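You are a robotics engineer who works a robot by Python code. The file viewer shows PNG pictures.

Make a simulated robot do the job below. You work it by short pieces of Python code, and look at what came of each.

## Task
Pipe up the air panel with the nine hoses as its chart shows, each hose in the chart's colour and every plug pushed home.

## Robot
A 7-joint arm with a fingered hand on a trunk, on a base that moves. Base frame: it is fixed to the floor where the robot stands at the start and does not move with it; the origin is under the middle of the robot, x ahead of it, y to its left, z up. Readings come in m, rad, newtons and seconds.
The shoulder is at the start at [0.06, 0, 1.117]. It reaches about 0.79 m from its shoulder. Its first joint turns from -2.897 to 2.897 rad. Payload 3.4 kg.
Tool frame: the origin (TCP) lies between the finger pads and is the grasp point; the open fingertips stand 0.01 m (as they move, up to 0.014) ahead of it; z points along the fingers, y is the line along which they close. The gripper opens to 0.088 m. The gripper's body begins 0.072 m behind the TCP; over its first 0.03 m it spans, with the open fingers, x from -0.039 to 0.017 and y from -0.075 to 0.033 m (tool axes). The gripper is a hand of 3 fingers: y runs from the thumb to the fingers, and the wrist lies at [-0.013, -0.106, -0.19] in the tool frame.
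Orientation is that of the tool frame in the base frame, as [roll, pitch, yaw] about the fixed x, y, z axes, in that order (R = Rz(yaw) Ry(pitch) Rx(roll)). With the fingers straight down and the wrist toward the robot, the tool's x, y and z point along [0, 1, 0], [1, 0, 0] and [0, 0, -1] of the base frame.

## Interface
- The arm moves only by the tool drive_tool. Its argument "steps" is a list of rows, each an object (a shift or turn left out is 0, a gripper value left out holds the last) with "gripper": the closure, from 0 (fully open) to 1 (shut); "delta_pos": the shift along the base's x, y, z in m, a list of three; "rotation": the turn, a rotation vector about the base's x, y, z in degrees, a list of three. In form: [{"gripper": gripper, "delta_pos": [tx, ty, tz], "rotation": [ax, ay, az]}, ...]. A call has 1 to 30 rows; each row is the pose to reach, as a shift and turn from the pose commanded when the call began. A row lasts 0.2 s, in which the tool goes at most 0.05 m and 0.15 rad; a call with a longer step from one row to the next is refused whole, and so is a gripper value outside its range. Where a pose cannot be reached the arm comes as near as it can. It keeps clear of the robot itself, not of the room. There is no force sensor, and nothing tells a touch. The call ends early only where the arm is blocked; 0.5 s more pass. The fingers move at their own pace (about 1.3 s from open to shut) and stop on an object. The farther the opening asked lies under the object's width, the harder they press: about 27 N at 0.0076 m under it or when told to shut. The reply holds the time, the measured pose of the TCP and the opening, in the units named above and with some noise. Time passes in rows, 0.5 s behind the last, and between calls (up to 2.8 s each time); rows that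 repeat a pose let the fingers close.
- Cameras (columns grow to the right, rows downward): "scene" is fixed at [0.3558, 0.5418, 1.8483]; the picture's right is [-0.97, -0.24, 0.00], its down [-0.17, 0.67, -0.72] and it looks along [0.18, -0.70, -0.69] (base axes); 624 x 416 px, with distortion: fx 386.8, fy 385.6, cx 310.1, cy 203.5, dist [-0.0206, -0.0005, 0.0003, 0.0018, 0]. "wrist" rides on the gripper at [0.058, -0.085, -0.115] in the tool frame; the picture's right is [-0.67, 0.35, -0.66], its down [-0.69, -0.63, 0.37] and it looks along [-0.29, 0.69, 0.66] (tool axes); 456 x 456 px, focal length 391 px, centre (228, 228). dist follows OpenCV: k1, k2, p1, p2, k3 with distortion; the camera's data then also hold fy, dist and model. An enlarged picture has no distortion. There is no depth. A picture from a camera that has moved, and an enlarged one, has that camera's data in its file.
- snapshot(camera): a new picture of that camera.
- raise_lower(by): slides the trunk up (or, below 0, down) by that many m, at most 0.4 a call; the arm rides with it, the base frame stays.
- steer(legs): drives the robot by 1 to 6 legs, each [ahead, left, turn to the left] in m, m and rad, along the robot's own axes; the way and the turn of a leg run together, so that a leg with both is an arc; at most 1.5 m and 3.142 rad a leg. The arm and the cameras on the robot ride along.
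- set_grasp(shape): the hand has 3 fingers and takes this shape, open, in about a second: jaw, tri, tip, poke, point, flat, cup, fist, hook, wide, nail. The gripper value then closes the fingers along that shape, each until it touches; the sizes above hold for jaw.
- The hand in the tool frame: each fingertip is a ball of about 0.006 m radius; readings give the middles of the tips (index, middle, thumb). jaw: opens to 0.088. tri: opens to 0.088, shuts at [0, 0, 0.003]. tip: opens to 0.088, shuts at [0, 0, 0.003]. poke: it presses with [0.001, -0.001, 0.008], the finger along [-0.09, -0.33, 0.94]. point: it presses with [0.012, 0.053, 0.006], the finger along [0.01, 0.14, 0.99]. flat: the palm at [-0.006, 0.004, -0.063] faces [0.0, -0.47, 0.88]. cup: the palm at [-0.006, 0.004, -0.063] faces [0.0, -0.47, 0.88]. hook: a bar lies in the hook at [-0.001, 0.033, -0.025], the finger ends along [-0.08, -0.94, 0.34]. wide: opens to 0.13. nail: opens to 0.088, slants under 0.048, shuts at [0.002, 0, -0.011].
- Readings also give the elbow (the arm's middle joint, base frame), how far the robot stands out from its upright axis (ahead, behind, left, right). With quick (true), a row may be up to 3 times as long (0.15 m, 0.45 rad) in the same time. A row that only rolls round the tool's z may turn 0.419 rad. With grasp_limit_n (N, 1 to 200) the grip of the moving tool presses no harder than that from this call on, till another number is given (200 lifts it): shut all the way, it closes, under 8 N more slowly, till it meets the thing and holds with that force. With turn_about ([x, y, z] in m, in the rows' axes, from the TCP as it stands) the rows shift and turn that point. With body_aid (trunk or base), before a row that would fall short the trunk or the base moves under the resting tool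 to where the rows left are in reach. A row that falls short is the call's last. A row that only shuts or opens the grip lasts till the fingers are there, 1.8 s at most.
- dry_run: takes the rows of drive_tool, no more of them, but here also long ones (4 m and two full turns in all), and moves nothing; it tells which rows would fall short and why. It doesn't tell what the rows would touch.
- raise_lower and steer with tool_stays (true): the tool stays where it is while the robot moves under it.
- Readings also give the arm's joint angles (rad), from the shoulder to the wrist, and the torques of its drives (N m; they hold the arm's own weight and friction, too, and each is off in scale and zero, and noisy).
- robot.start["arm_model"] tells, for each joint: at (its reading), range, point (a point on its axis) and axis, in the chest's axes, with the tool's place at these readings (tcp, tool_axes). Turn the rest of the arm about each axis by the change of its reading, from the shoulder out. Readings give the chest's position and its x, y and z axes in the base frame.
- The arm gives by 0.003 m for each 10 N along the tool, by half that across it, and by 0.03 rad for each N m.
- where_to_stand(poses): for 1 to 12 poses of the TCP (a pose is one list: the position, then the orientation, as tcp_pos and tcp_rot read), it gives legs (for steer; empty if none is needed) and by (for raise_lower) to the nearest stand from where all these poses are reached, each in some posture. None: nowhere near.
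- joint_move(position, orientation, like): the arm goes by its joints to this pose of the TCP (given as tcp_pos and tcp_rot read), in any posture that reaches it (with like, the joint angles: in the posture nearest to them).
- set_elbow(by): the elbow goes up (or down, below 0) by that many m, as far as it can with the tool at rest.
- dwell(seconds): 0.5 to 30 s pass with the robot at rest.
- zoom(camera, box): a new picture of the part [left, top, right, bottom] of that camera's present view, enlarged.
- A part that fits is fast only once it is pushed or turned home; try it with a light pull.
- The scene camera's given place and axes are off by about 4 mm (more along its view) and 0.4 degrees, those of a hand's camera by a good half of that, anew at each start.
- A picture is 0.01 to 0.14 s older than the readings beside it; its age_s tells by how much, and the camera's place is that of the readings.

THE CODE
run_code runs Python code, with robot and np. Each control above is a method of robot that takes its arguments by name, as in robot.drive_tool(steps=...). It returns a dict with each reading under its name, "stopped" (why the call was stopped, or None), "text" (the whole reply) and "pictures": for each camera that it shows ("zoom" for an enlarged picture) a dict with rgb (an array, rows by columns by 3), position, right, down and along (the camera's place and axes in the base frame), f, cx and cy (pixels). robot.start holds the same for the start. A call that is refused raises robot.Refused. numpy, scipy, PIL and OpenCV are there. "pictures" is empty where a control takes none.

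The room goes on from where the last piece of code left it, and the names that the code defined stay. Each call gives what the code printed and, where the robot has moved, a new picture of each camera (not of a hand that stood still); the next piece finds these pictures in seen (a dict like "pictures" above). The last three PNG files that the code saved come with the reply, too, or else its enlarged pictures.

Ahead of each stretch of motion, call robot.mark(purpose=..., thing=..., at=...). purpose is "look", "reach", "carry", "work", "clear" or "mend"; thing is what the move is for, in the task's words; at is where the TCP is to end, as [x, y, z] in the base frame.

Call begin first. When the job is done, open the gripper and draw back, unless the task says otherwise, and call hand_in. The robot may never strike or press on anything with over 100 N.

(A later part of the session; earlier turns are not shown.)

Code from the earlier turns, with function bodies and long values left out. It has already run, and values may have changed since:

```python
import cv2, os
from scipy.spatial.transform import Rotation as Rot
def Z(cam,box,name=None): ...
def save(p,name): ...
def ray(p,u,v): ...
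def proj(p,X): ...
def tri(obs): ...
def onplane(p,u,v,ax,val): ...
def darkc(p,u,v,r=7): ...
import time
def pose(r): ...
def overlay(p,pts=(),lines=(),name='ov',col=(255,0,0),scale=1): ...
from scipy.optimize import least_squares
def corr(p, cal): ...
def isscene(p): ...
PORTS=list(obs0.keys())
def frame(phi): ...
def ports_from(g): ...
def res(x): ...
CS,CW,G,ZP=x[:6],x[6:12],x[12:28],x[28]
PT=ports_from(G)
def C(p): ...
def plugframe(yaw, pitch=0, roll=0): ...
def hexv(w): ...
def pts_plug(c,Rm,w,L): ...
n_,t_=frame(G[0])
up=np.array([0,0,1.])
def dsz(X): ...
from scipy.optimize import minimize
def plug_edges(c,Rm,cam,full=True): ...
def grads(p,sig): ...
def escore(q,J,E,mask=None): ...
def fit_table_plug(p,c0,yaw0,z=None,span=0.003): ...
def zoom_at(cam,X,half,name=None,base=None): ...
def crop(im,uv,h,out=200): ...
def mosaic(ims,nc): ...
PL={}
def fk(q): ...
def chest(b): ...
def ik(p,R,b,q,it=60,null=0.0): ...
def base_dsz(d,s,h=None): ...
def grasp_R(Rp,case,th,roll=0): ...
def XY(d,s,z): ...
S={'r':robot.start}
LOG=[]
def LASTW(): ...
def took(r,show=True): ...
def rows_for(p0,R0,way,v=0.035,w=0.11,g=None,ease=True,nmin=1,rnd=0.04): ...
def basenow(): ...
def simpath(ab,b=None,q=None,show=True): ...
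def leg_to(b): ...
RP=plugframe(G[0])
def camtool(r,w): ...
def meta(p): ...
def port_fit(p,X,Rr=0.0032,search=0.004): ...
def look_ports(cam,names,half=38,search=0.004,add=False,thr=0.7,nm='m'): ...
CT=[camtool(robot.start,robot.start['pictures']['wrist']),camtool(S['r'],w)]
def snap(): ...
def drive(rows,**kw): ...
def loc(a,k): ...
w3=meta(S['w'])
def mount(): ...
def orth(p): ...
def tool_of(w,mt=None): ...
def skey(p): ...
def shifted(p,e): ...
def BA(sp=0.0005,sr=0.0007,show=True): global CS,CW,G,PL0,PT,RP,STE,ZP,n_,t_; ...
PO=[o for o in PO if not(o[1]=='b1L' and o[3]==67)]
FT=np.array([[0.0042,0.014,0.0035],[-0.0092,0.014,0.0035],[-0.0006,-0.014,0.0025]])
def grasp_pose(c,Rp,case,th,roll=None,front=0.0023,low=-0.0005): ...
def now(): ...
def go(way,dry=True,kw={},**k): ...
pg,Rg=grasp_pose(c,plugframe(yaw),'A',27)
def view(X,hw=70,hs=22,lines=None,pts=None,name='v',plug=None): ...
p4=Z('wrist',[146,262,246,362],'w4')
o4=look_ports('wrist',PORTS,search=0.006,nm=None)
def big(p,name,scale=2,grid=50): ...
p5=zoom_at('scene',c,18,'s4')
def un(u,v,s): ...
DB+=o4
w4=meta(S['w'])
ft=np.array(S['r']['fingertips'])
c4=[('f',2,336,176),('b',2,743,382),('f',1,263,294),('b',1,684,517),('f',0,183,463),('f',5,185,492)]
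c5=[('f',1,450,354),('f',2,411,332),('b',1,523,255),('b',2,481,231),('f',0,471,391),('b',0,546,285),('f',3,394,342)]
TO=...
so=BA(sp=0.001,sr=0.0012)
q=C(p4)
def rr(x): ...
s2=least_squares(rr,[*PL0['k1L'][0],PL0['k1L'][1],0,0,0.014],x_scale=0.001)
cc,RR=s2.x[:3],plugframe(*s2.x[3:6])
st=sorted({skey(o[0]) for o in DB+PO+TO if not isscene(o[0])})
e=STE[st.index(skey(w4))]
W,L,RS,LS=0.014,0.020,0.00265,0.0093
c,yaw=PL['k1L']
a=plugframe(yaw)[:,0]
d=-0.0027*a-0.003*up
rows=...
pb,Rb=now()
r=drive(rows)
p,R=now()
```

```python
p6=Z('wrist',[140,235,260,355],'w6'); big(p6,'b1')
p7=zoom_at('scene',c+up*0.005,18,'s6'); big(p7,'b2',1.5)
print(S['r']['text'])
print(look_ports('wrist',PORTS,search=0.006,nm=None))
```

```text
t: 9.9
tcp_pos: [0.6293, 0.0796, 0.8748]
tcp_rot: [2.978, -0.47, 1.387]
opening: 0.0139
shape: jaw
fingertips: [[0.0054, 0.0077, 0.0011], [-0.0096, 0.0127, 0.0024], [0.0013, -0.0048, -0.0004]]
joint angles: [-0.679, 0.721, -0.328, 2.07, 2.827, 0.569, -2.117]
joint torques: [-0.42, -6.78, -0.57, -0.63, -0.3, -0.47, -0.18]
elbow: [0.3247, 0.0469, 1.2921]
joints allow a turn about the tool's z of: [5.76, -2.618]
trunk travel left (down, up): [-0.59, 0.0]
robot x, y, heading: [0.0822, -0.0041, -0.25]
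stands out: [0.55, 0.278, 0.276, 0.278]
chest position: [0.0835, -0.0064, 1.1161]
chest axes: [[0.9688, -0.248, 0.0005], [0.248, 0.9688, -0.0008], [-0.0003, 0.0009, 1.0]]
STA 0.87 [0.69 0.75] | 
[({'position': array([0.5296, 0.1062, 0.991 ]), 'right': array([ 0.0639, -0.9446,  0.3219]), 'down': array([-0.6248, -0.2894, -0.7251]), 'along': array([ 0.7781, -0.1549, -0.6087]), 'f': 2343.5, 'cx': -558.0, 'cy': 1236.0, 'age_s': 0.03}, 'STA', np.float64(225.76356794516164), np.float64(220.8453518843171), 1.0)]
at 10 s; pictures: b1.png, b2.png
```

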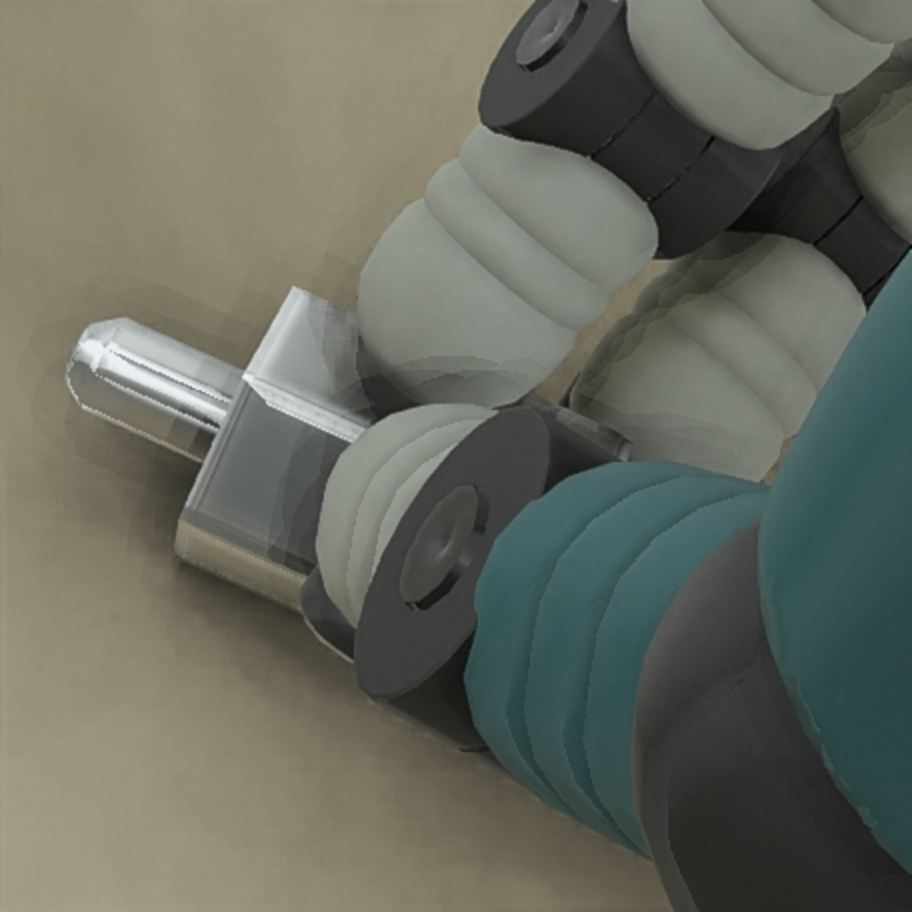

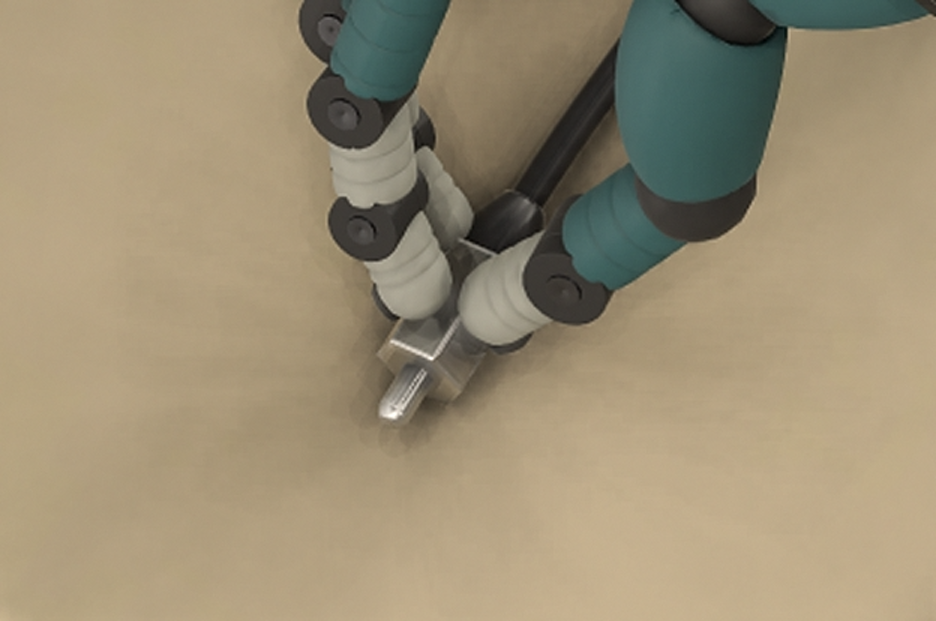

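```python
Ws=[None]
for r in LOG[1:]:
    x,Rx,_,_=fk(r['joint angles']); cR=Rot.from_euler('z',-0.2507).as_matrix(); cp=np.array([0.0838,-0.0066,1.1163])
    pf=cp+cR@x; p,R=pose(r)
    print(r['t'],'fk',dsz(pf),'tcp',dsz(p),'rotdiff',Rot.from_matrix(cR@Rx@R.T).as_rotvec(),r['chest position'])
for w in (w3,w4,S['w']): print(dsz(tool_of(w)[0]))
print([a[0] for a in CT])
# plug now
q=C(p6); qs=C(p7)
c6=[('f',2,294,287),('f',1,243,376),('f',0,178,520),('f',5,175,554)]
c7=[('f',1,432,359),('f',2,391,341),('f',0,461,380),('f',5,450,402),('f',3,378,355),('b',2,461,239)]
def rr(x):
    Rm=plugframe(*x[3:6]); F,B=pts_plug(x[:3],Rm,W,L)
    return np.concatenate([proj(q,(F if a=='f' else B)[k])-un(u,v,2) for a,k,u,v in c6]+[proj(q,x[:3]+Rm[:,0]*0.0193)-un(78,362,2)]+[proj(qs,(F if a=='f' else B)[k])-un(u,v,1.5) for a,k,u,v in c7]+[proj(qs,x[:3]+Rm[:,0]*0.0193)-un(391,414,1.5)])
s2=least_squares(rr,[*c,yaw,0,0],x_scale=0.001); print(s2.x,np.round(s2.fun,1),c,yaw)
p,R=now(); print((p+np.array(S['r']['fingertips'])@R.T-s2.x[:3])@plugframe(s2.x[3])*1000)
```

```text
7.2 fk [0.5888 0.2386 0.9311] tcp [0.5872 0.2382 0.9329] rotdiff [0.0021 0.0039 0.    ] [0.0848, -0.0069, 1.1165]
8.6 fk [0.5885 0.2392 0.8758] tcp [0.5864 0.2386 0.8757] rotdiff [ 0.0003  0.0019 -0.002 ] [0.0839, -0.0063, 1.116]
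9.9 fk [0.5889 0.236  0.8746] tcp [0.5888 0.2359 0.8748] rotdiff [ 0.0025  0.0028 -0.0014] [0.0835, -0.0064, 1.1161]
[0.5878 0.2389 0.9329]
[0.5866 0.2384 0.8758]
[0.5881 0.2368 0.8759]
[array([ 0.0599, -0.0841, -0.114 ]), array([ 0.0579, -0.0846, -0.1151]), array([ 0.0591, -0.0837, -0.1146]), array([ 0.0585, -0.0842, -0.1149]), array([ 0.0597, -0.0852, -0.1154])]
[ 0.6305  0.0831  0.8712  1.3568 -0.0202  0.0999] [ 1.8 -1.6  0.1 -0.1  0.5  1.6  0.1  5.6 -1.8 -4.6  0.5 -1.1 -0.7 -1.7  1.4  6.2  0.3  0.1 -0.2 -2.3 -2.1 -4.9 -1.8  4.6] [0.628  0.0833 0.8684] 1.3098266793409552
[[  2.2898  -6.532    7.2707]
 [-10.7005 -12.0638   0.0359]
 [ -1.4697   5.939    4.8931]]
at 10 s; pictures: none, as the robot has not moved
```

```python
c=np.array([0.6303,0.0827,ZP]); yaw=1.33
pg,Rg=grasp_pose(c,plugframe(yaw),'A',21,roll=-4,low=0.001)
print((pg+FT@Rg.T-c)@plugframe(yaw)*1000, dsz(pg))
robot.mark(purpose='mend',thing='black hose, plug for STOPPER B',at=[float(a) for a in pg])
# the commanded pose lies about 2 mm under the measured one
p,R=now(); pcmd=p-up*0.0025
rows,ab=rows_for(pcmd,R,[(pg+up*0.001,Rg)],g=0.63,nmin=2,ease=False)
rows=[{'delta_pos':[0,0,0.002],'gripper':0.63}]+rows
r=drive(rows); p,R=now(); print(dsz(p-pg)*1000,dsz(pose(r)[0]-pg)*1000,r['fingertips'])
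pw,ps=view(c,hw=65,hs=20,pts=p+np.array(r['fingertips'])@R.T,plug=(c,plugframe(yaw)))
```

```text
[[  2.3    -13.8547   5.7904]
 [-10.21   -14.1897   1.    ]
 [ -2.5396  14.0222   3.0526]] [0.5888 0.2363 0.875 ]
t 11.1 stopped None tcp dsz [0.5882 0.2343 0.8766] open 0.0329 q [-0.712, 0.691, -0.346, 2.012, 2.724, 0.36, -2.056] tq [-0.48, -10.82, -1.48, -3.55, 0.03, 0.4, -0.06]
[-1.1275 -2.2876  0.2826] [-0.6065 -1.9807  1.5997] [[0.0047, 0.0231, 0.0031], [-0.0094, 0.0224, 0.0035], [-0.0003, -0.0229, 0.0015]]
at 11 s; pictures: scene, wrist, v.png
```

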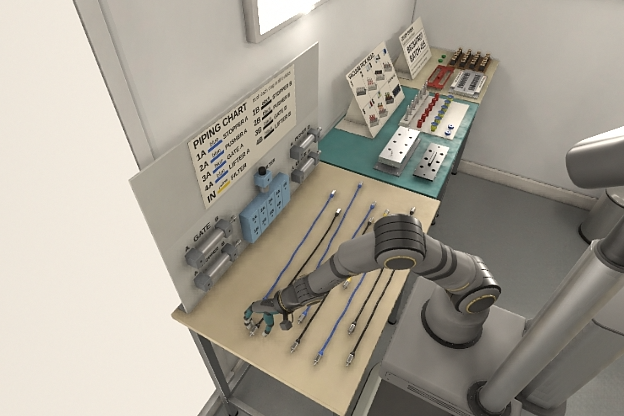

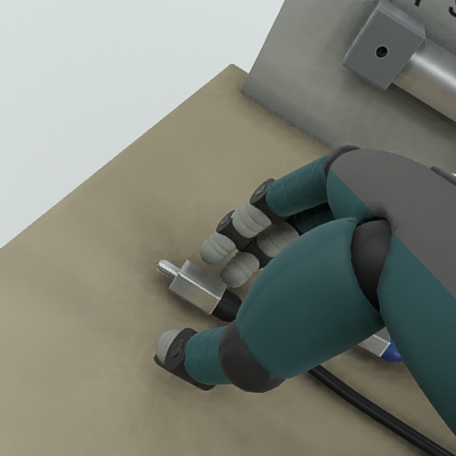

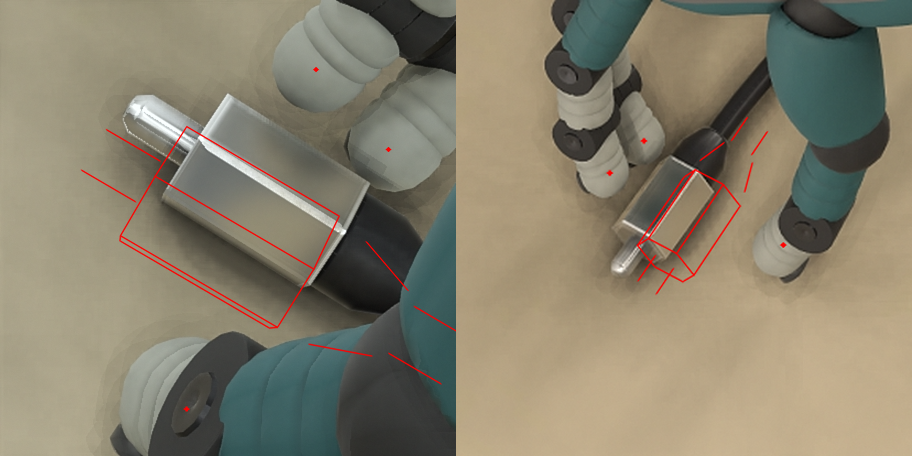

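```python
def plug_edges(c,Rm,cam,full=True):
    F,B=pts_plug(c,Rm,W,L); a=Rm[:,0]; E=[]; vis=[]
    for k in range(6):
        m=(F[k]+F[(k+1)%6]+B[k]+B[(k+1)%6])/4; vis.append((m-c)@(cam-m)>0)
    fv=a@(cam-(c+a*L/2))>0
    for k in range(6):
        if vis[k] or vis[k-1]: E.append((F[k],B[k],1. if vis[k]!=vis[k-1] else .6))
        if vis[k] or (fv and full): E.append((F[k],F[(k+1)%6],1. if vis[k] else .5))
        if vis[k]: E.append((B[k],B[(k+1)%6],1.))
    v=cam-c; v/=np.linalg.norm(v); sd=np.cross(a,v); sd/=np.linalg.norm(sd); cv=a@v
    s0=L/2+(0.0007 if fv else min(0.006,0.0007+0.005*abs(cv)/np.sqrt(1-cv**2)))
    for sg in (1,-1):
        E.append((c+a*s0+sg*sd*RS,c+a*0.0177+sg*sd*RS,1.3))
        E.append((c+a*0.0177+sg*sd*RS,c+a*0.0193+sg*sd*0.0015,1.3))
        E.append((c-a*0.011+sg*sd*0.0066,c-a*0.015+sg*sd*0.0066,.7))
        E.append((c-a*0.016+sg*sd*0.0063,c-a*0.0215+sg*sd*0.0042,.5))
    ww=np.cross(sd,a); ww*=np.sign(ww@v)*(-1 if cv>0 else 1)
    E.append((c+a*0.0193+sd*0.0011+ww*0.0012,c+a*0.0193-sd*0.0011+ww*0.0012,1.3))
    return E
def fit_plug(pics,c0,R0_,free=(0,1,5),masks=None,sigs=(0.8,0.35,0.12),prior=None,step=0.8):
    """pics: list of corrected-camera pictures; free: which of x,y,z (mm), roll, pitch, yaw (3 deg) may vary"""
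    free=list(free)
    def un_(x):
        d=np.zeros(6); d[free]=x
        return c0+d[:3]/1000, R0_@Rot.from_rotvec(np.radians(3)*d[3:]).as_matrix()
    x=np.zeros(len(free))
    for sg in sigs:
        Js=[grads(q,max(0.8,sg*q['f']/np.linalg.norm(c0-q['position'])/1000)) for q in pics]
        def f(x):
            c,Rm=un_(x); v=-sum(escore(q,J,plug_edges(c,Rm,q['position']),None if masks is None else masks[i]) for i,(q,J) in enumerate(zip(pics,Js)))
            return v+(prior(c,Rm) if prior else 0)
        so=minimize(f,x,method='Nelder-Mead',options=dict(initial_simplex=np.vstack([x,x+np.eye(len(x))*step*min(1,sg*2)]),xatol=0.02,fatol=1e-4,maxfev=700)); x=so.x
    return (*un_(x),-so.fun)
def yaw_of(Rm): return np.arctan2(Rm[1,0],Rm[0,0])
def show_fit(pics,c,Rm,name='v',h=0.024,out=400,pts=None):
    ims=[]
    for i,q in enumerate(pics):
        ci,Ri=(c[i],Rm[i]) if isinstance(c,list) else (c,Rm)
        sc=out/(2*h*q['f']/np.linalg.norm(ci-q['position'])); uv=proj(q,ci)
        im=crop(np.asarray(q['rgb']).astype(np.uint8),uv,out/2/sc,out)
        T=lambda X:tuple(int(round(a*16)) for a in (proj(q,X)-uv)*sc+out/2)
        for A,B,_ in plug_edges(ci,Ri,q['position']): cv2.line(im,T(A),T(B),(255,0,0),1,cv2.LINE_AA,4)
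        for X in (pts if pts is not None else []): cv2.circle(im,T(X),32,(0,255,0),-1,cv2.LINE_AA,4)
        ims.append(im)
    save(np.hstack(ims),name)
t0=time.time()
c1=c+n_*0.006
cs_,Rs_,sc=fit_plug([C(ps)],c1,plugframe(yaw)); print(dsz(cs_),yaw_of(Rs_),sc)
cw_,Rw_,sc=fit_plug([C(pw)],cs_,Rs_); print(dsz(cw_),yaw_of(Rw_),sc)
cw2,Rw2,sc=fit_plug([C(pw)],cw_,Rw_,free=(0,1,2,3,4,5),sigs=(0.3,0.1)); print(dsz(cw2),Rot.from_matrix(Rw2).as_euler('ZYX'),sc,time.time()-t0)
show_fit([C(pw),C(ps)],[cw2,cs_],[Rw2,Rs_])
p,R=now(); print((p+np.array(r['fingertips'])@R.T-cw2)@Rw2*1000); print((p+np.array(r['fingertips'])@R.T-cw_)@Rw_*1000)
look_ports('wrist',PORTS,search=0.006,nm=None);
```

```text
[0.5968 0.2388 0.8684] 1.305147639332286 0.5109553263261383
[0.5964 0.2376 0.8684] 1.3083537706298851 0.44456520212242195
[0.5971 0.2376 0.8673] [ 1.305  -0.0105 -0.0812] 0.5514041630086416 1.2562956809997559
[[  2.5025 -14.2196   7.1005]
 [-10.5825 -13.7831   1.804 ]
 [ -3.9619  31.6229   7.5794]]
[[  2.3803 -14.2681   7.1575]
 [-10.6479 -14.2195   1.7055]
 [ -3.8983  31.4833   3.849 ]]
STA 0.86 [-1.86 -1.21] |
at 11 s; pictures: v.png
```

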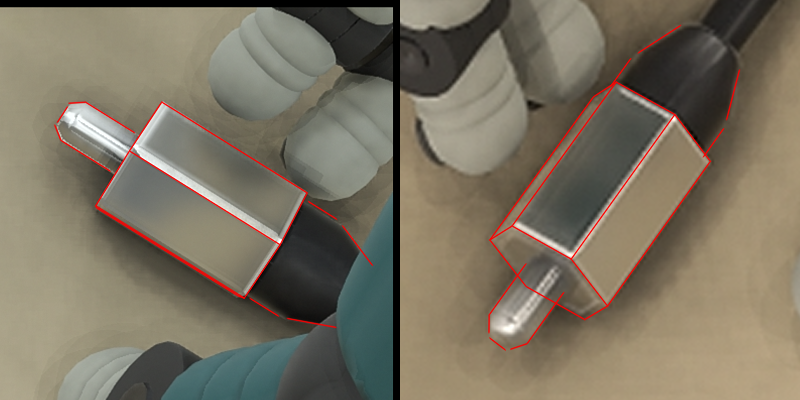

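```python
c=cw_; Rp=plugframe(1.307)
pg,Rg=grasp_pose(c,Rp,'A',21,roll=-6,low=0.0,front=0.0028)
print((pg+FT@Rg.T-c)@Rp*1000)
robot.mark(purpose='mend',thing='black hose, plug for STOPPER B',at=[float(a) for a in pg])
p,R=now()
rows,ab=rows_for(p,R,[(pg,Rg)],g=0.63,nmin=2,ease=False)
rows+=[dict(rows[-1]),dict(rows[-1],gripper=1.0)]
r=drive(rows,grasp_limit_n=6); p,R=now(); print(dsz(p-pg)*1000,dsz(pose(r)[0]-pg)*1000,r['fingertips'])
pw,ps=view(c,hw=60,hs=20,pts=p+np.array(r['fingertips'])@R.T,plug=(c,Rp))
print((p+np.array(r['fingertips'])@R.T-c)@Rp*1000)
```

```text
[[  2.8    -13.7567   4.7758]
 [ -9.71   -14.2587   0.    ]
 [ -2.0396  14.0077   1.0668]]
t 13.8 stopped None tcp dsz [0.5972 0.2369 0.8738] open 0.0093 q [-0.824, 0.745, -0.457, 1.995, 2.773, 0.401, -2.012] tq [0.12, -9.99, -1.84, -2.74, -0.04, 0.17, -0.04]
[ 1.5864  2.4353 -0.2623] [1.1544 1.7659 0.3064] [[0.0044, 0.0074, 0.003], [-0.0087, 0.0101, 0.004], [0.0005, -0.0132, 0.0019]]
[[  5.2871  -8.6798   4.3453]
 [ -6.5859 -12.0051  -0.9344]
 [  1.157   11.7507   1.8315]]
at 14 s; pictures: scene, wrist, v.png
```

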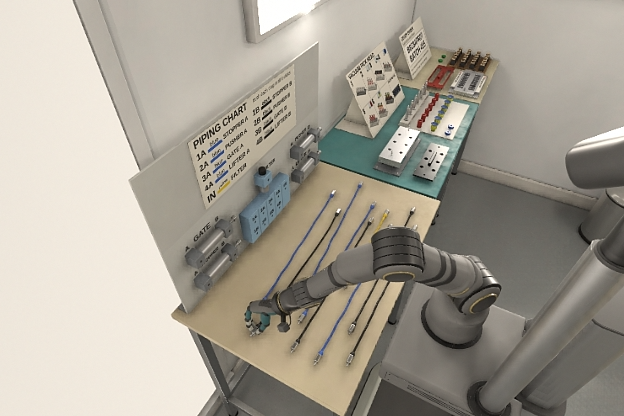

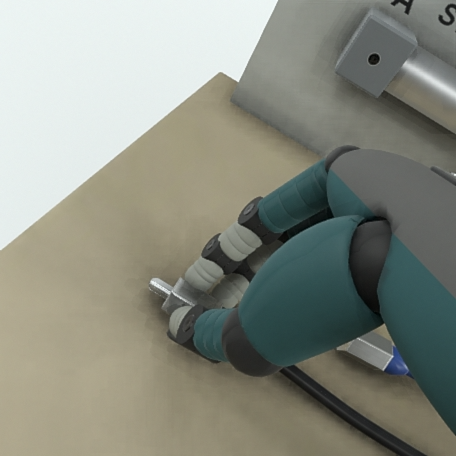

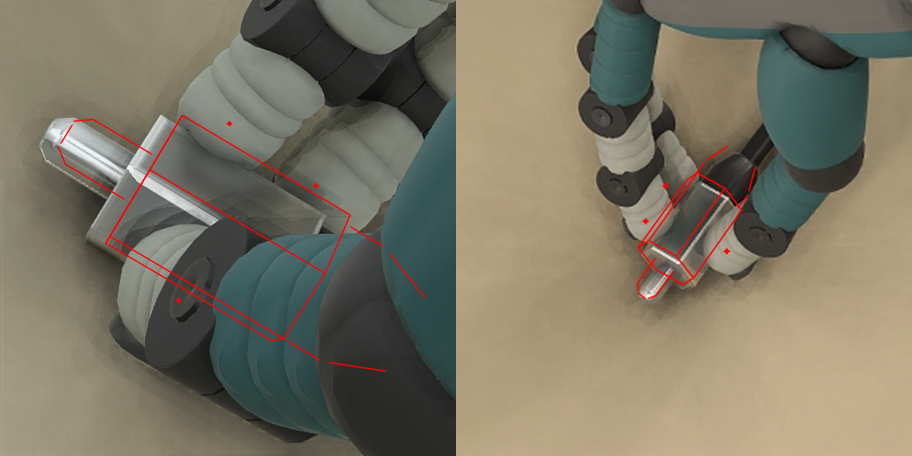

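```python
p8=Z('wrist',[140,250,240,350],'w8'); big(p8,'b1')
p9=zoom_at('scene',c+up*0.003,18,'s8'); big(p9,'b2',1.5)
```

```text
at 14 s; pictures: b1.png, b2.png
```

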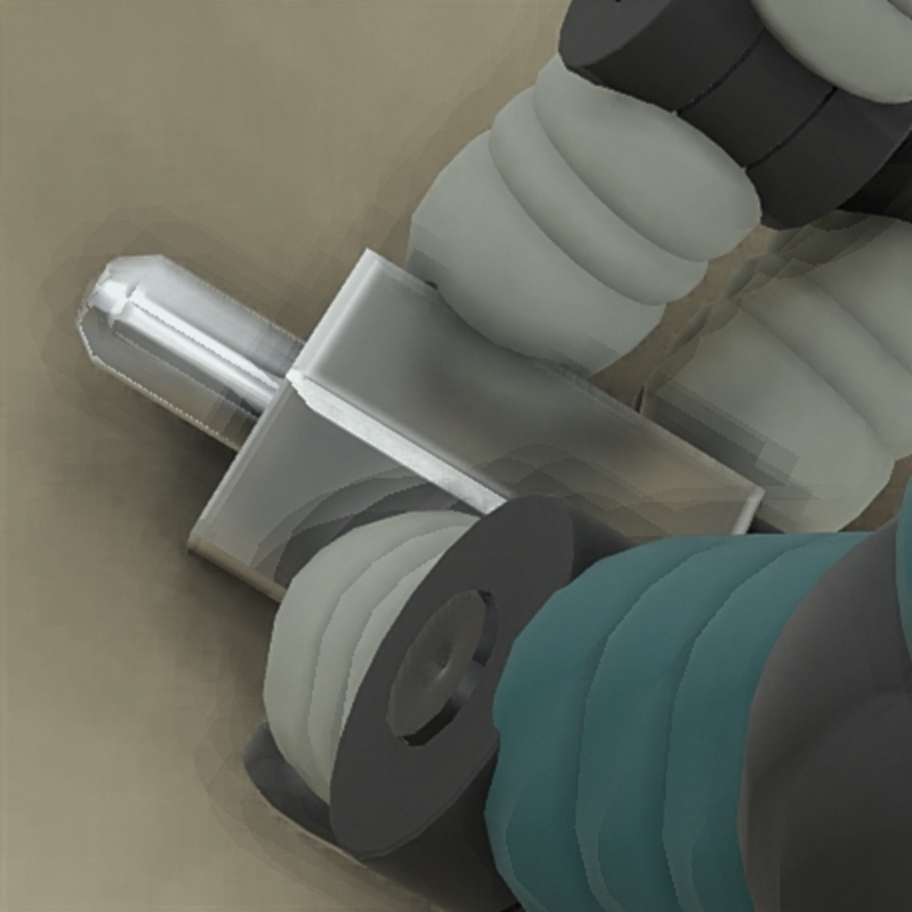

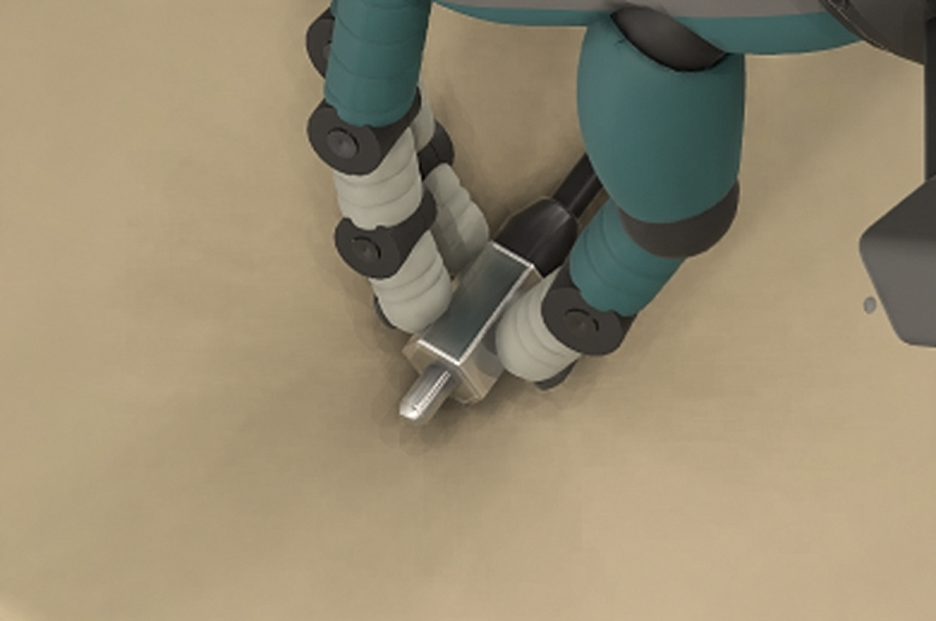

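```python
q=C(p8)
c8=[('f',2,369,248),('f',1,287,373),('f',0,189,541),('b',2,765,493)]
def rr(x):
    Rm=plugframe(*x[3:6]); F,B=pts_plug(x[:3],Rm,W,L)
    return np.concatenate([proj(q,(F if a=='f' else B)[k])-un(u,v,2) for a,k,u,v in c8]+[proj(q,x[:3]+Rm[:,0]*0.0193)-un(93,296,2)])
s2=least_squares(rr,[*c,1.307,0,0],x_scale=0.001); print(dsz(s2.x[:3]),s2.x[3:],np.round(s2.fun,1))
c2,R2,sc=fit_plug([q],s2.x[:3],plugframe(*s2.x[3:]),free=range(6),sigs=(0.2,0.08)); print(dsz(c2),Rot.from_matrix(R2).as_euler('ZYX'),sc)
p,R=now(); IH=(R.T@(c2-p),R.T@R2); print('in hand',IH[0]*1000,IH[1][:,0]); print((p+np.array(S['r']['fingertips'])@R.T-c2)@R2*1000)
robot.mark(purpose='carry',thing='black hose, plug for STOPPER B',at=[float(a) for a in PT['STB']-n_*0.04])
rows=[{'delta_pos':[0,0,z]} for z in (0.005,0.013,0.023,0.035)]
r=drive(rows); print(r['fingertips'])
p,R=now(); c3,R3=p+R@IH[0],R@IH[1]
pw=zoom_at('wrist',c3,55); ps=zoom_at('scene',c3,18)
show_fit([C(pw),C(ps)],c3,R3)
```

```text
[0.596  0.2394 0.8669] [ 1.2813 -0.017   0.03  ] [-0.5  1.8 -0.4  1.   0.6 -2.5  1.2 -0.1 -0.9 -0.2]
[0.5968 0.2396 0.8662] [ 1.2917 -0.0084  0.0374] 0.3043238082743675
in hand [-0.5876 -1.6337  7.1523] [0.9366 0.0206 0.3497]
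[[  3.4063  -8.0763   6.8481]
 [ -8.4584 -11.7742   1.8029]
 [ -1.0566  12.1816   3.6111]]
t 15.1 stopped None tcp dsz [0.5959 0.2362 0.9086] open 0.0 q [-0.89, 0.644, -0.534, 2.033, 2.627, 0.344, -1.878] tq [-0.32, -10.09, -2.06, -3.35, 0.07, 0.39, -0.02]
[[0.0055, 0.0026, 0.0039], [-0.0092, 0.0018, 0.0025], [0.0003, -0.0066, 0.0026]]
at 15 s; pictures: scene, wrist, v.png
```

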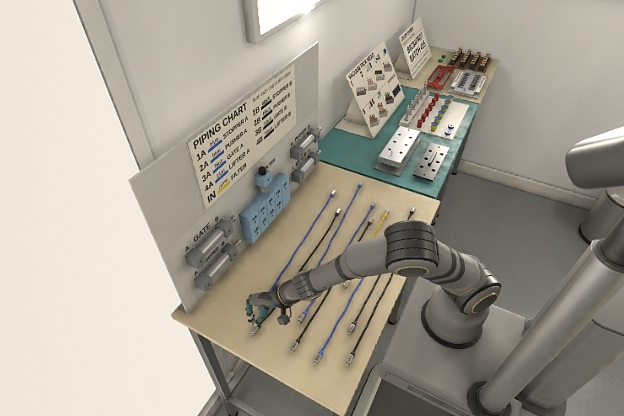

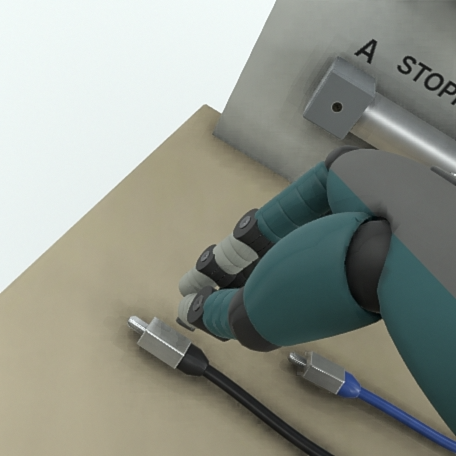

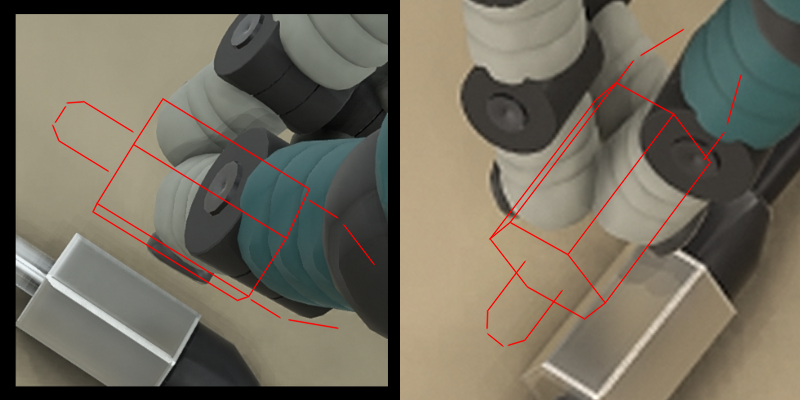

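```python
robot.mark(purpose='mend',thing='black hose, plug for STOPPER B',at=[float(a) for a in now()[0]])
pw0=zoom_at('wrist',np.array([*c3[:2],ZP]),70); ps0=zoom_at('scene',np.array([*c3[:2],ZP]),18)
c,Rp,sc=fit_plug([C(pw0)],np.array([*c3[:2],ZP])-n_*0.003,plugframe(1.29),sigs=(1.6,0.8,0.35,0.12),step=1.5); print(dsz(c),yaw_of(Rp),sc)
r=took(robot.set_grasp(shape='nail')); print(r['fingertips'])
r=drive([{'gripper':0.69}],grasp_limit_n=200); print(r['fingertips'])
p,R=now(); tp=p+np.array(r['fingertips'])@R.T
pw=zoom_at('wrist',p-R[:,2]*0.005,90); ps=zoom_at('scene',p,20)
overlay(C(pw),pts=tp,name='b1',scale=2); overlay(C(ps),pts=tp,name='b2',scale=1.5)
show_fit([C(pw0),C(ps0)],c,Rp)
```

```text
[0.5953 0.2394 0.8684] 1.252035461451638 0.5395944238831893
t 16.0 stopped None tcp dsz [0.5958 0.2362 0.9086] open 0.0787 q [-0.89, 0.644, -0.534, 2.033, 2.628, 0.344, -1.88] tq [-0.11, -9.68, -1.89, -3.63, 0.09, 0.42, -0.02]
[[0.0008, 0.0461, 0.0039], [-0.0075, -0.005, -0.0392], [0.0, -0.0473, 0.0026]]
t 17.8 stopped None tcp dsz [0.5958 0.2362 0.9085] open 0.0271 q [-0.89, 0.644, -0.534, 2.033, 2.628, 0.344, -1.88] tq [0.02, -9.72, -1.89, -3.67, 0.12, 0.43, -0.02]
[[0.0023, 0.0188, -0.01], [-0.0069, -0.0024, -0.0397], [0.0006, -0.0205, -0.011]]
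at 18 s; pictures: scene, wrist, b1.png, b2.png, v.png
```

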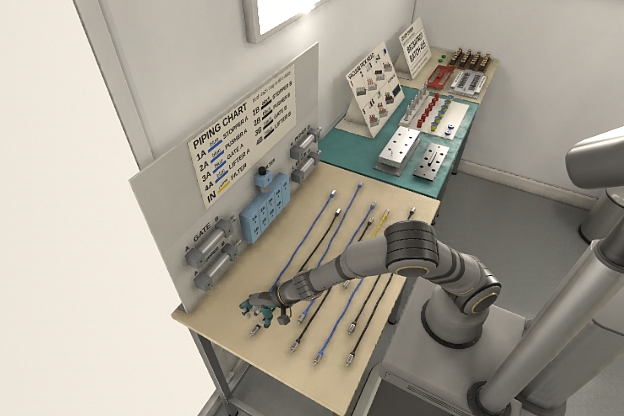

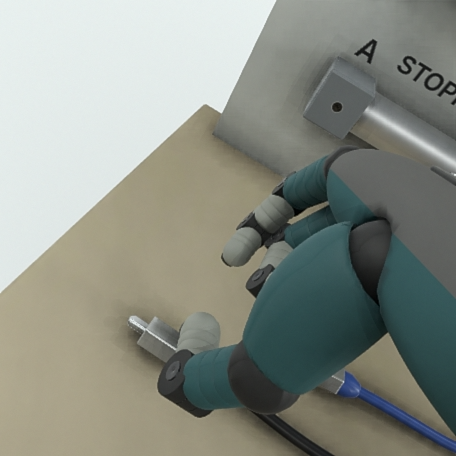

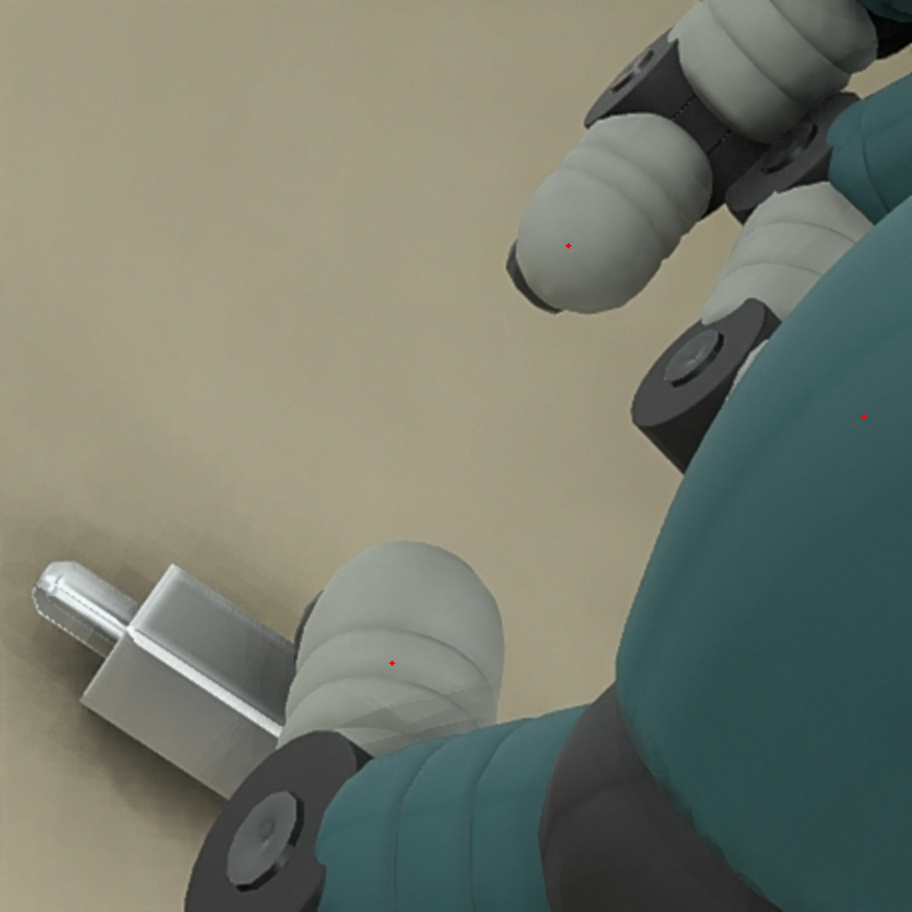

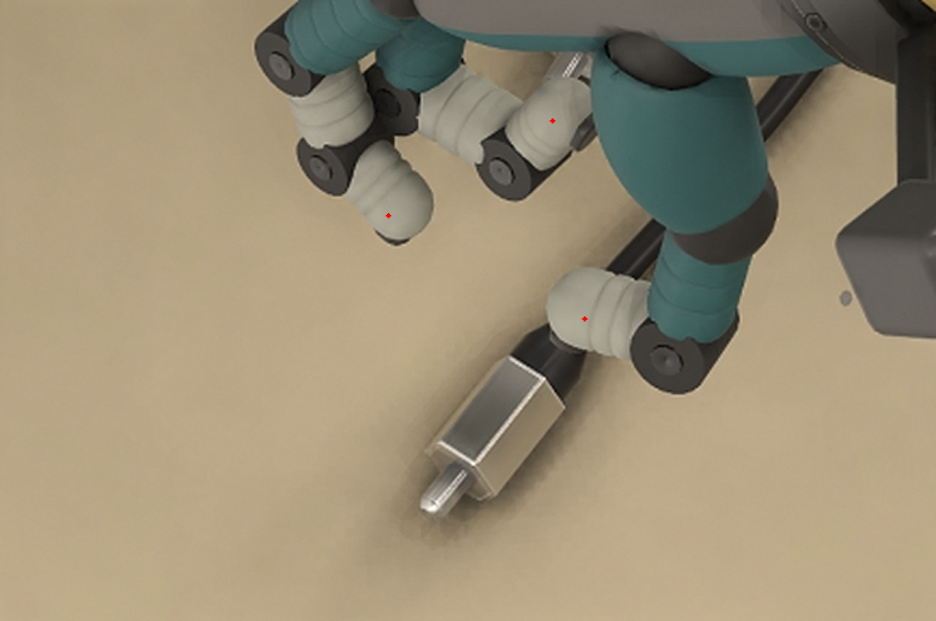

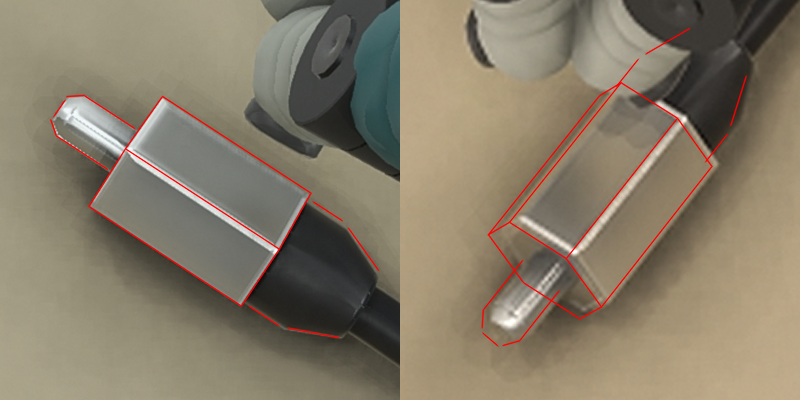

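```python
NM=np.array([0.0015,-0.0008,-0.0105])
def nail_pose(c,Rp,case,th,roll=0,a=-0.001,h=0.0):
    R=grasp_R(Rp,case,th,roll); return c+Rp[:,0]*a+up*h-R@NM,R
def fkw(r,cp=None):
    x,Rx,_,_=fk(r['joint angles']); cR=Rot.from_euler('z',r['robot x, y, heading'][2]).as_matrix()
    return np.array([*r['robot x, y, heading'][:2],1.1163])+cR@x
def rel(pw,c,Rp,free=(0,1,5),**k):
    c2,R2,sc=fit_plug([C(pw)],c,Rp,free=free,**k); p,R=now()
    print('plug',dsz(c2),np.round(Rot.from_matrix(R2).as_euler('ZYX'),3),round(sc,2),'tips mm',np.round((p+np.array(S['r']['fingertips'])@R.T-c2)@R2*1000,1)[[0,2]].tolist())
    return c2,R2
pg,Rg=nail_pose(c,Rp,'A',24,h=0.003)
robot.mark(purpose='mend',thing='black hose, plug for STOPPER B',at=[float(a) for a in pg])
r=go([(pg+up*0.015,Rg),(pg,Rg)],v=0.015,rnd=0.008); print(r['fingertips'],dsz(fkw(r)-pg)*1000,dsz(pose(r)[0]-pg)*1000)
pw=zoom_at('wrist',c,60); ps=zoom_at('scene',c,18)
c2,R2=rel(pw,c,Rp); rel(pw,c2,R2,free=range(6),sigs=(0.3,0.1))
p,R=now(); show_fit([C(pw),C(ps)],[c2,c],[R2,Rp],h=0.032,out=456,pts=p+np.array(r['fingertips'])@R.T)
```

```text
t 19.3 stopped None tcp dsz [0.5964 0.2415 0.8594] open 0.0272 q [-0.77, 0.78, -0.415, 1.937, 2.578, 0.349, -1.74] tq [-0.56, -10.39, -2.0, -3.38, 0.17, 0.49, -0.05]
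  err mm [-0.4  0.5 -1.7] deg [-0.03  0.04 -0.02]
[[0.0018, 0.02, -0.0101], [-0.0069, -0.0024, -0.0397], [0.0013, -0.0213, -0.0113]] [-1.3944  3.0601 -1.2543] [ 0.1283  0.2072 -1.8261]
plug [0.5944 0.2393 0.8684] [1.254 0.    0.   ] 0.46 tips mm [[0.0, -21.3, 1.1], [-0.8, 20.0, 2.0]]
plug [0.5947 0.239  0.8676] [ 1.222  0.032 -0.037] 0.51 tips mm [[0.9, -21.0, 1.2], [-1.3, 20.2, 3.6]]
at 19 s; pictures: scene, wrist, v.png
```

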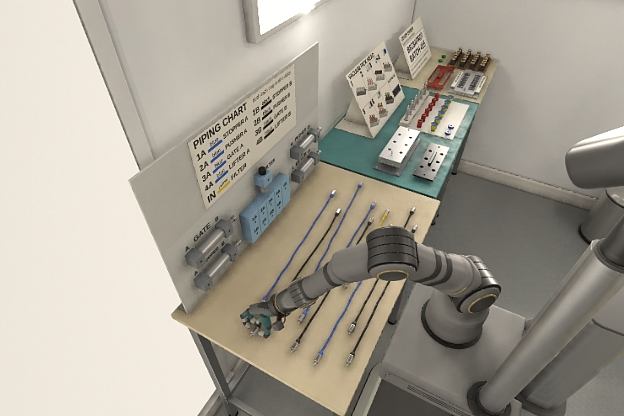

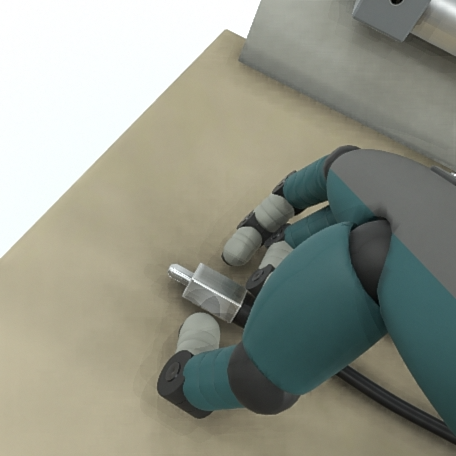

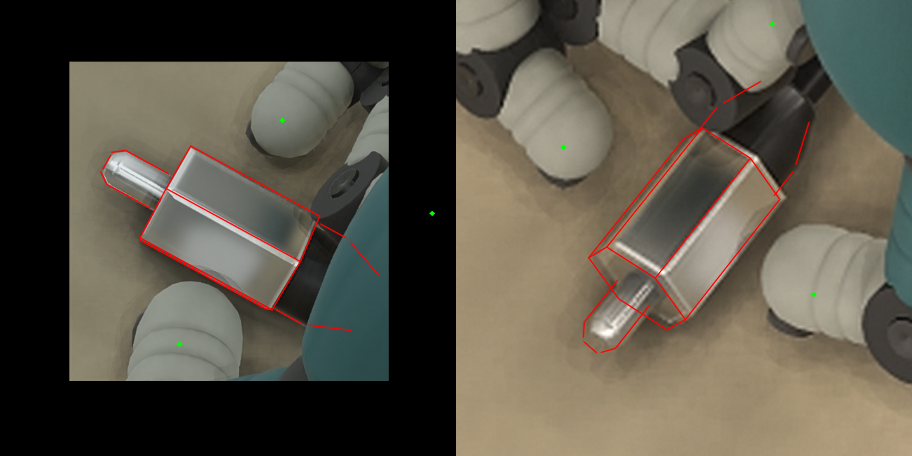

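```python
pb=now()[0]; fb=fkw(S['r'])
d=[0,0,-0.002]
r=drive([{'delta_pos':d},{'delta_pos':d},{'delta_pos':d,'gripper':1.0}],grasp_limit_n=5); print(r['fingertips'],dsz(fkw(r)-fb)*1000,dsz(now()[0]-pb)*1000)
pw=zoom_at('wrist',c,55); ps=zoom_at('scene',c,18)
big(pw,'b1'); big(ps,'b2',1.5)
```

```text
t 21.5 stopped None tcp dsz [0.5975 0.2424 0.8593] open 0.0095 q [-0.775, 0.787, -0.419, 1.934, 2.583, 0.351, -1.742] tq [-0.01, -10.28, -1.52, -2.45, -0.05, 0.08, -0.06]
[[0.0025, 0.0091, -0.009], [-0.0067, -0.0025, -0.0452], [0.0023, -0.0154, -0.0108]] [ 0.1435  0.2824 -1.6479] [-0.6976  0.2945 -0.4782]
at 21 s; pictures: scene, wrist, b1.png, b2.png
```

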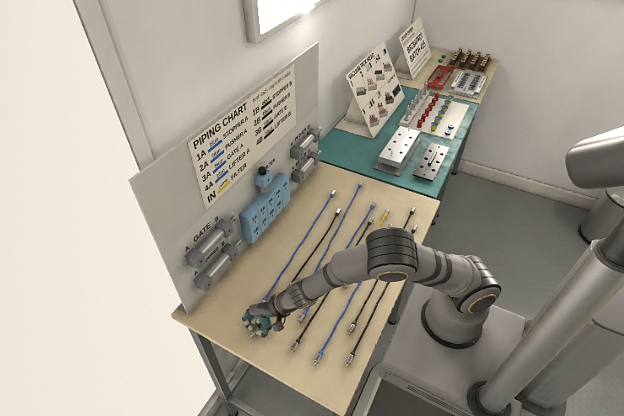

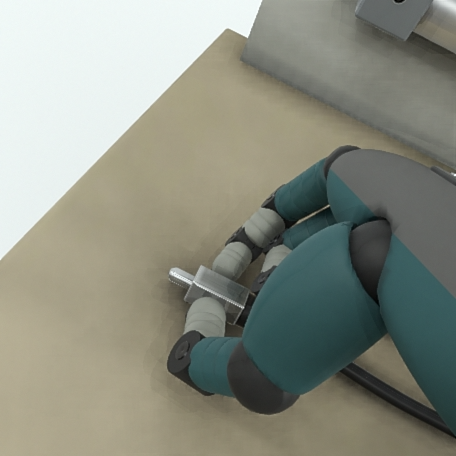

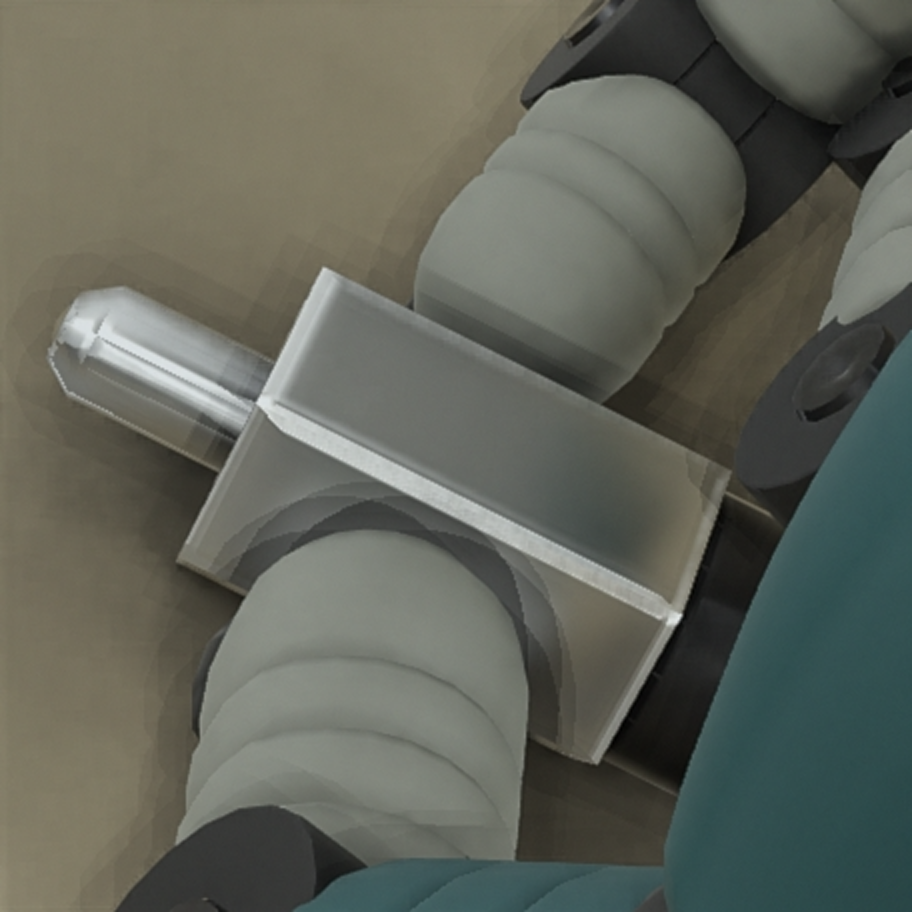

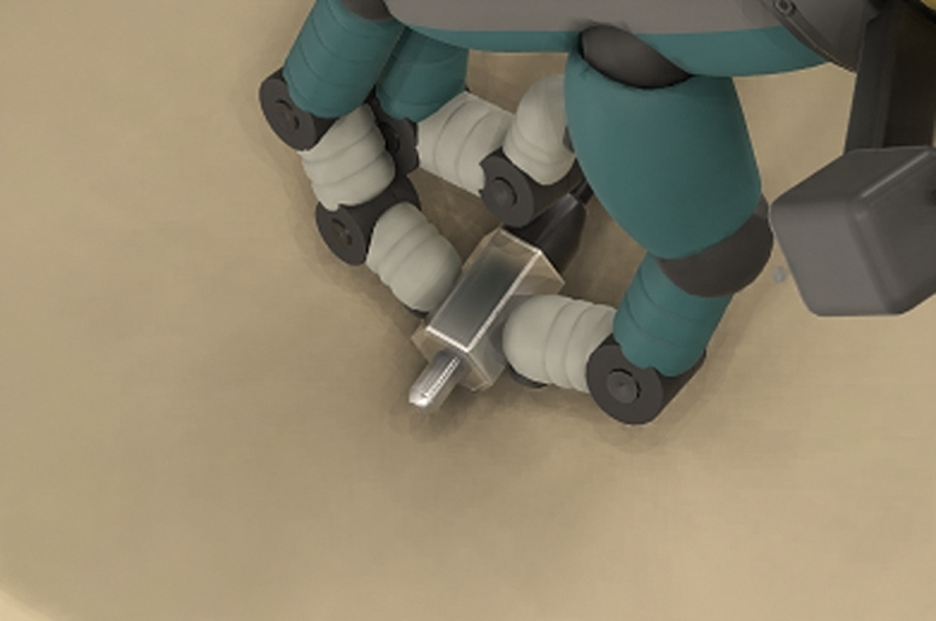

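```python
c2,R2=rel(pw,c2,R2,free=range(6),sigs=(0.5,0.25,0.1))
p,R=now(); IH=(R.T@(c2-p),R.T@R2); print('in hand',IH[0]*1000,IH[1][:,0])
robot.mark(purpose='carry',thing='black hose, plug for STOPPER B',at=[float(a) for a in PT['STB']-n_*0.04])
r=drive([{'delta_pos':[0,0,z]} for z in (0.005,0.012,0.02,0.028,0.034)]); print(r['fingertips'])
p,R=now(); c3,R3=p+R@IH[0],R@IH[1]
pw=zoom_at('wrist',c3,60); ps=zoom_at('scene',c3,18)
show_fit([C(pw),C(ps)],c3,R3,out=456)
```

```text
plug [0.5929 0.2387 0.8679] [ 1.301  0.009 -0.084] 0.51 tips mm [[1.5, -11.2, -0.5], [1.8, 13.1, 3.1]]
in hand [ 0.4148 -2.0513 -9.4309] [ 0.9092 -0.0489  0.4136]
t 22.9 stopped None tcp dsz [0.5948 0.2408 0.8919] open 0.0079 q [-0.744, 0.665, -0.389, 1.97, 2.484, 0.278, -1.7] tq [0.0, -10.86, -1.25, -3.6, 0.01, 0.35, 0.03]
[[0.0025, 0.0091, -0.009], [-0.0067, -0.0025, -0.0452], [0.0023, -0.0154, -0.0108]]
at 23 s; pictures: scene, wrist, v.png
```

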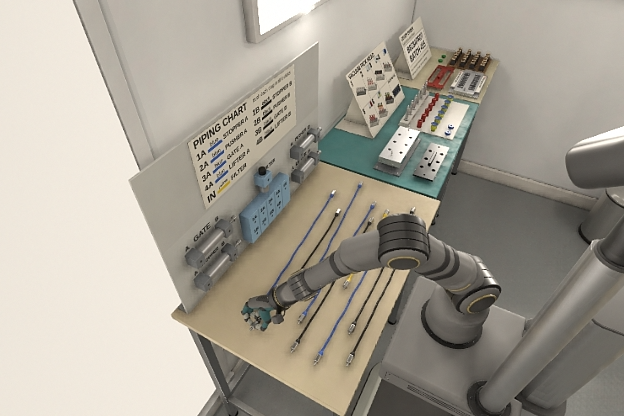

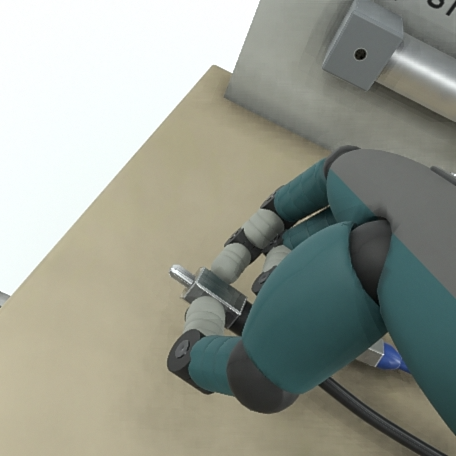

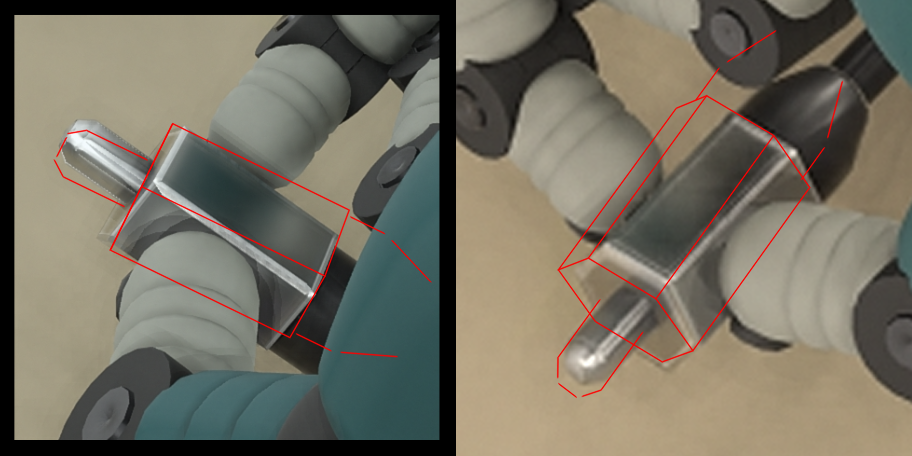

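```python
def fit_held(pw,ps,c0,R0_,tries=((0,0),),use_scene=True):
    best=None; q=C(pw)
    for dp,dy in tries:
        Ri=R0_@Rot.from_euler('yz',[-dp,dy],degrees=True).as_matrix()
        o=fit_plug([q],c0,Ri,free=range(6),sigs=(0.8,0.4,0.2,0.1),step=1.2,prior=lambda c,Rm:0.004*(((c-c0)@q['along'])*1000/2)**2)
        if best is None or o[2]>best[2]: best=o
    return best
def ypr(Rm):
    e=Rot.from_matrix(RP.T@Rm).as_euler('ZYX',degrees=True); return np.round([e[0],-e[1],e[2]],1)
c4_,R4,sc=fit_held(pw,ps,c3,R3,tries=[(0,0),(15,0),(10,-8),(20,-5)])
print(dsz(c4_),ypr(R4),ypr(R3),sc)
c5_,R5,sc=fit_plug([C(ps)],c4_,R4,free=(0,1,3,4,5),sigs=(0.8,0.4,0.2)); print(dsz(c5_),ypr(R5),sc)
print('in hand',R.T@(c4_-p)*1000,(R.T@R4)[:,0])
show_fit([C(pw),C(ps)],[c4_,c5_],[R4,R5],out=456)
p10=zoom_at('scene',c3-t_*0.08,50); save(p10,'b2')
```

```text
[0.5943 0.2386 0.8987] [85.1  8.7 -3.6] [89.3 -0.6 -4.9] 0.380896745023206
[0.5927 0.2376 0.8987] [87.2 13.1  4.1] 0.44470331615232955
in hand [-0.4437 -1.5864 -6.7429] [0.9645 0.0251 0.2629]
at 23 s; pictures: v.png, b2.png
```

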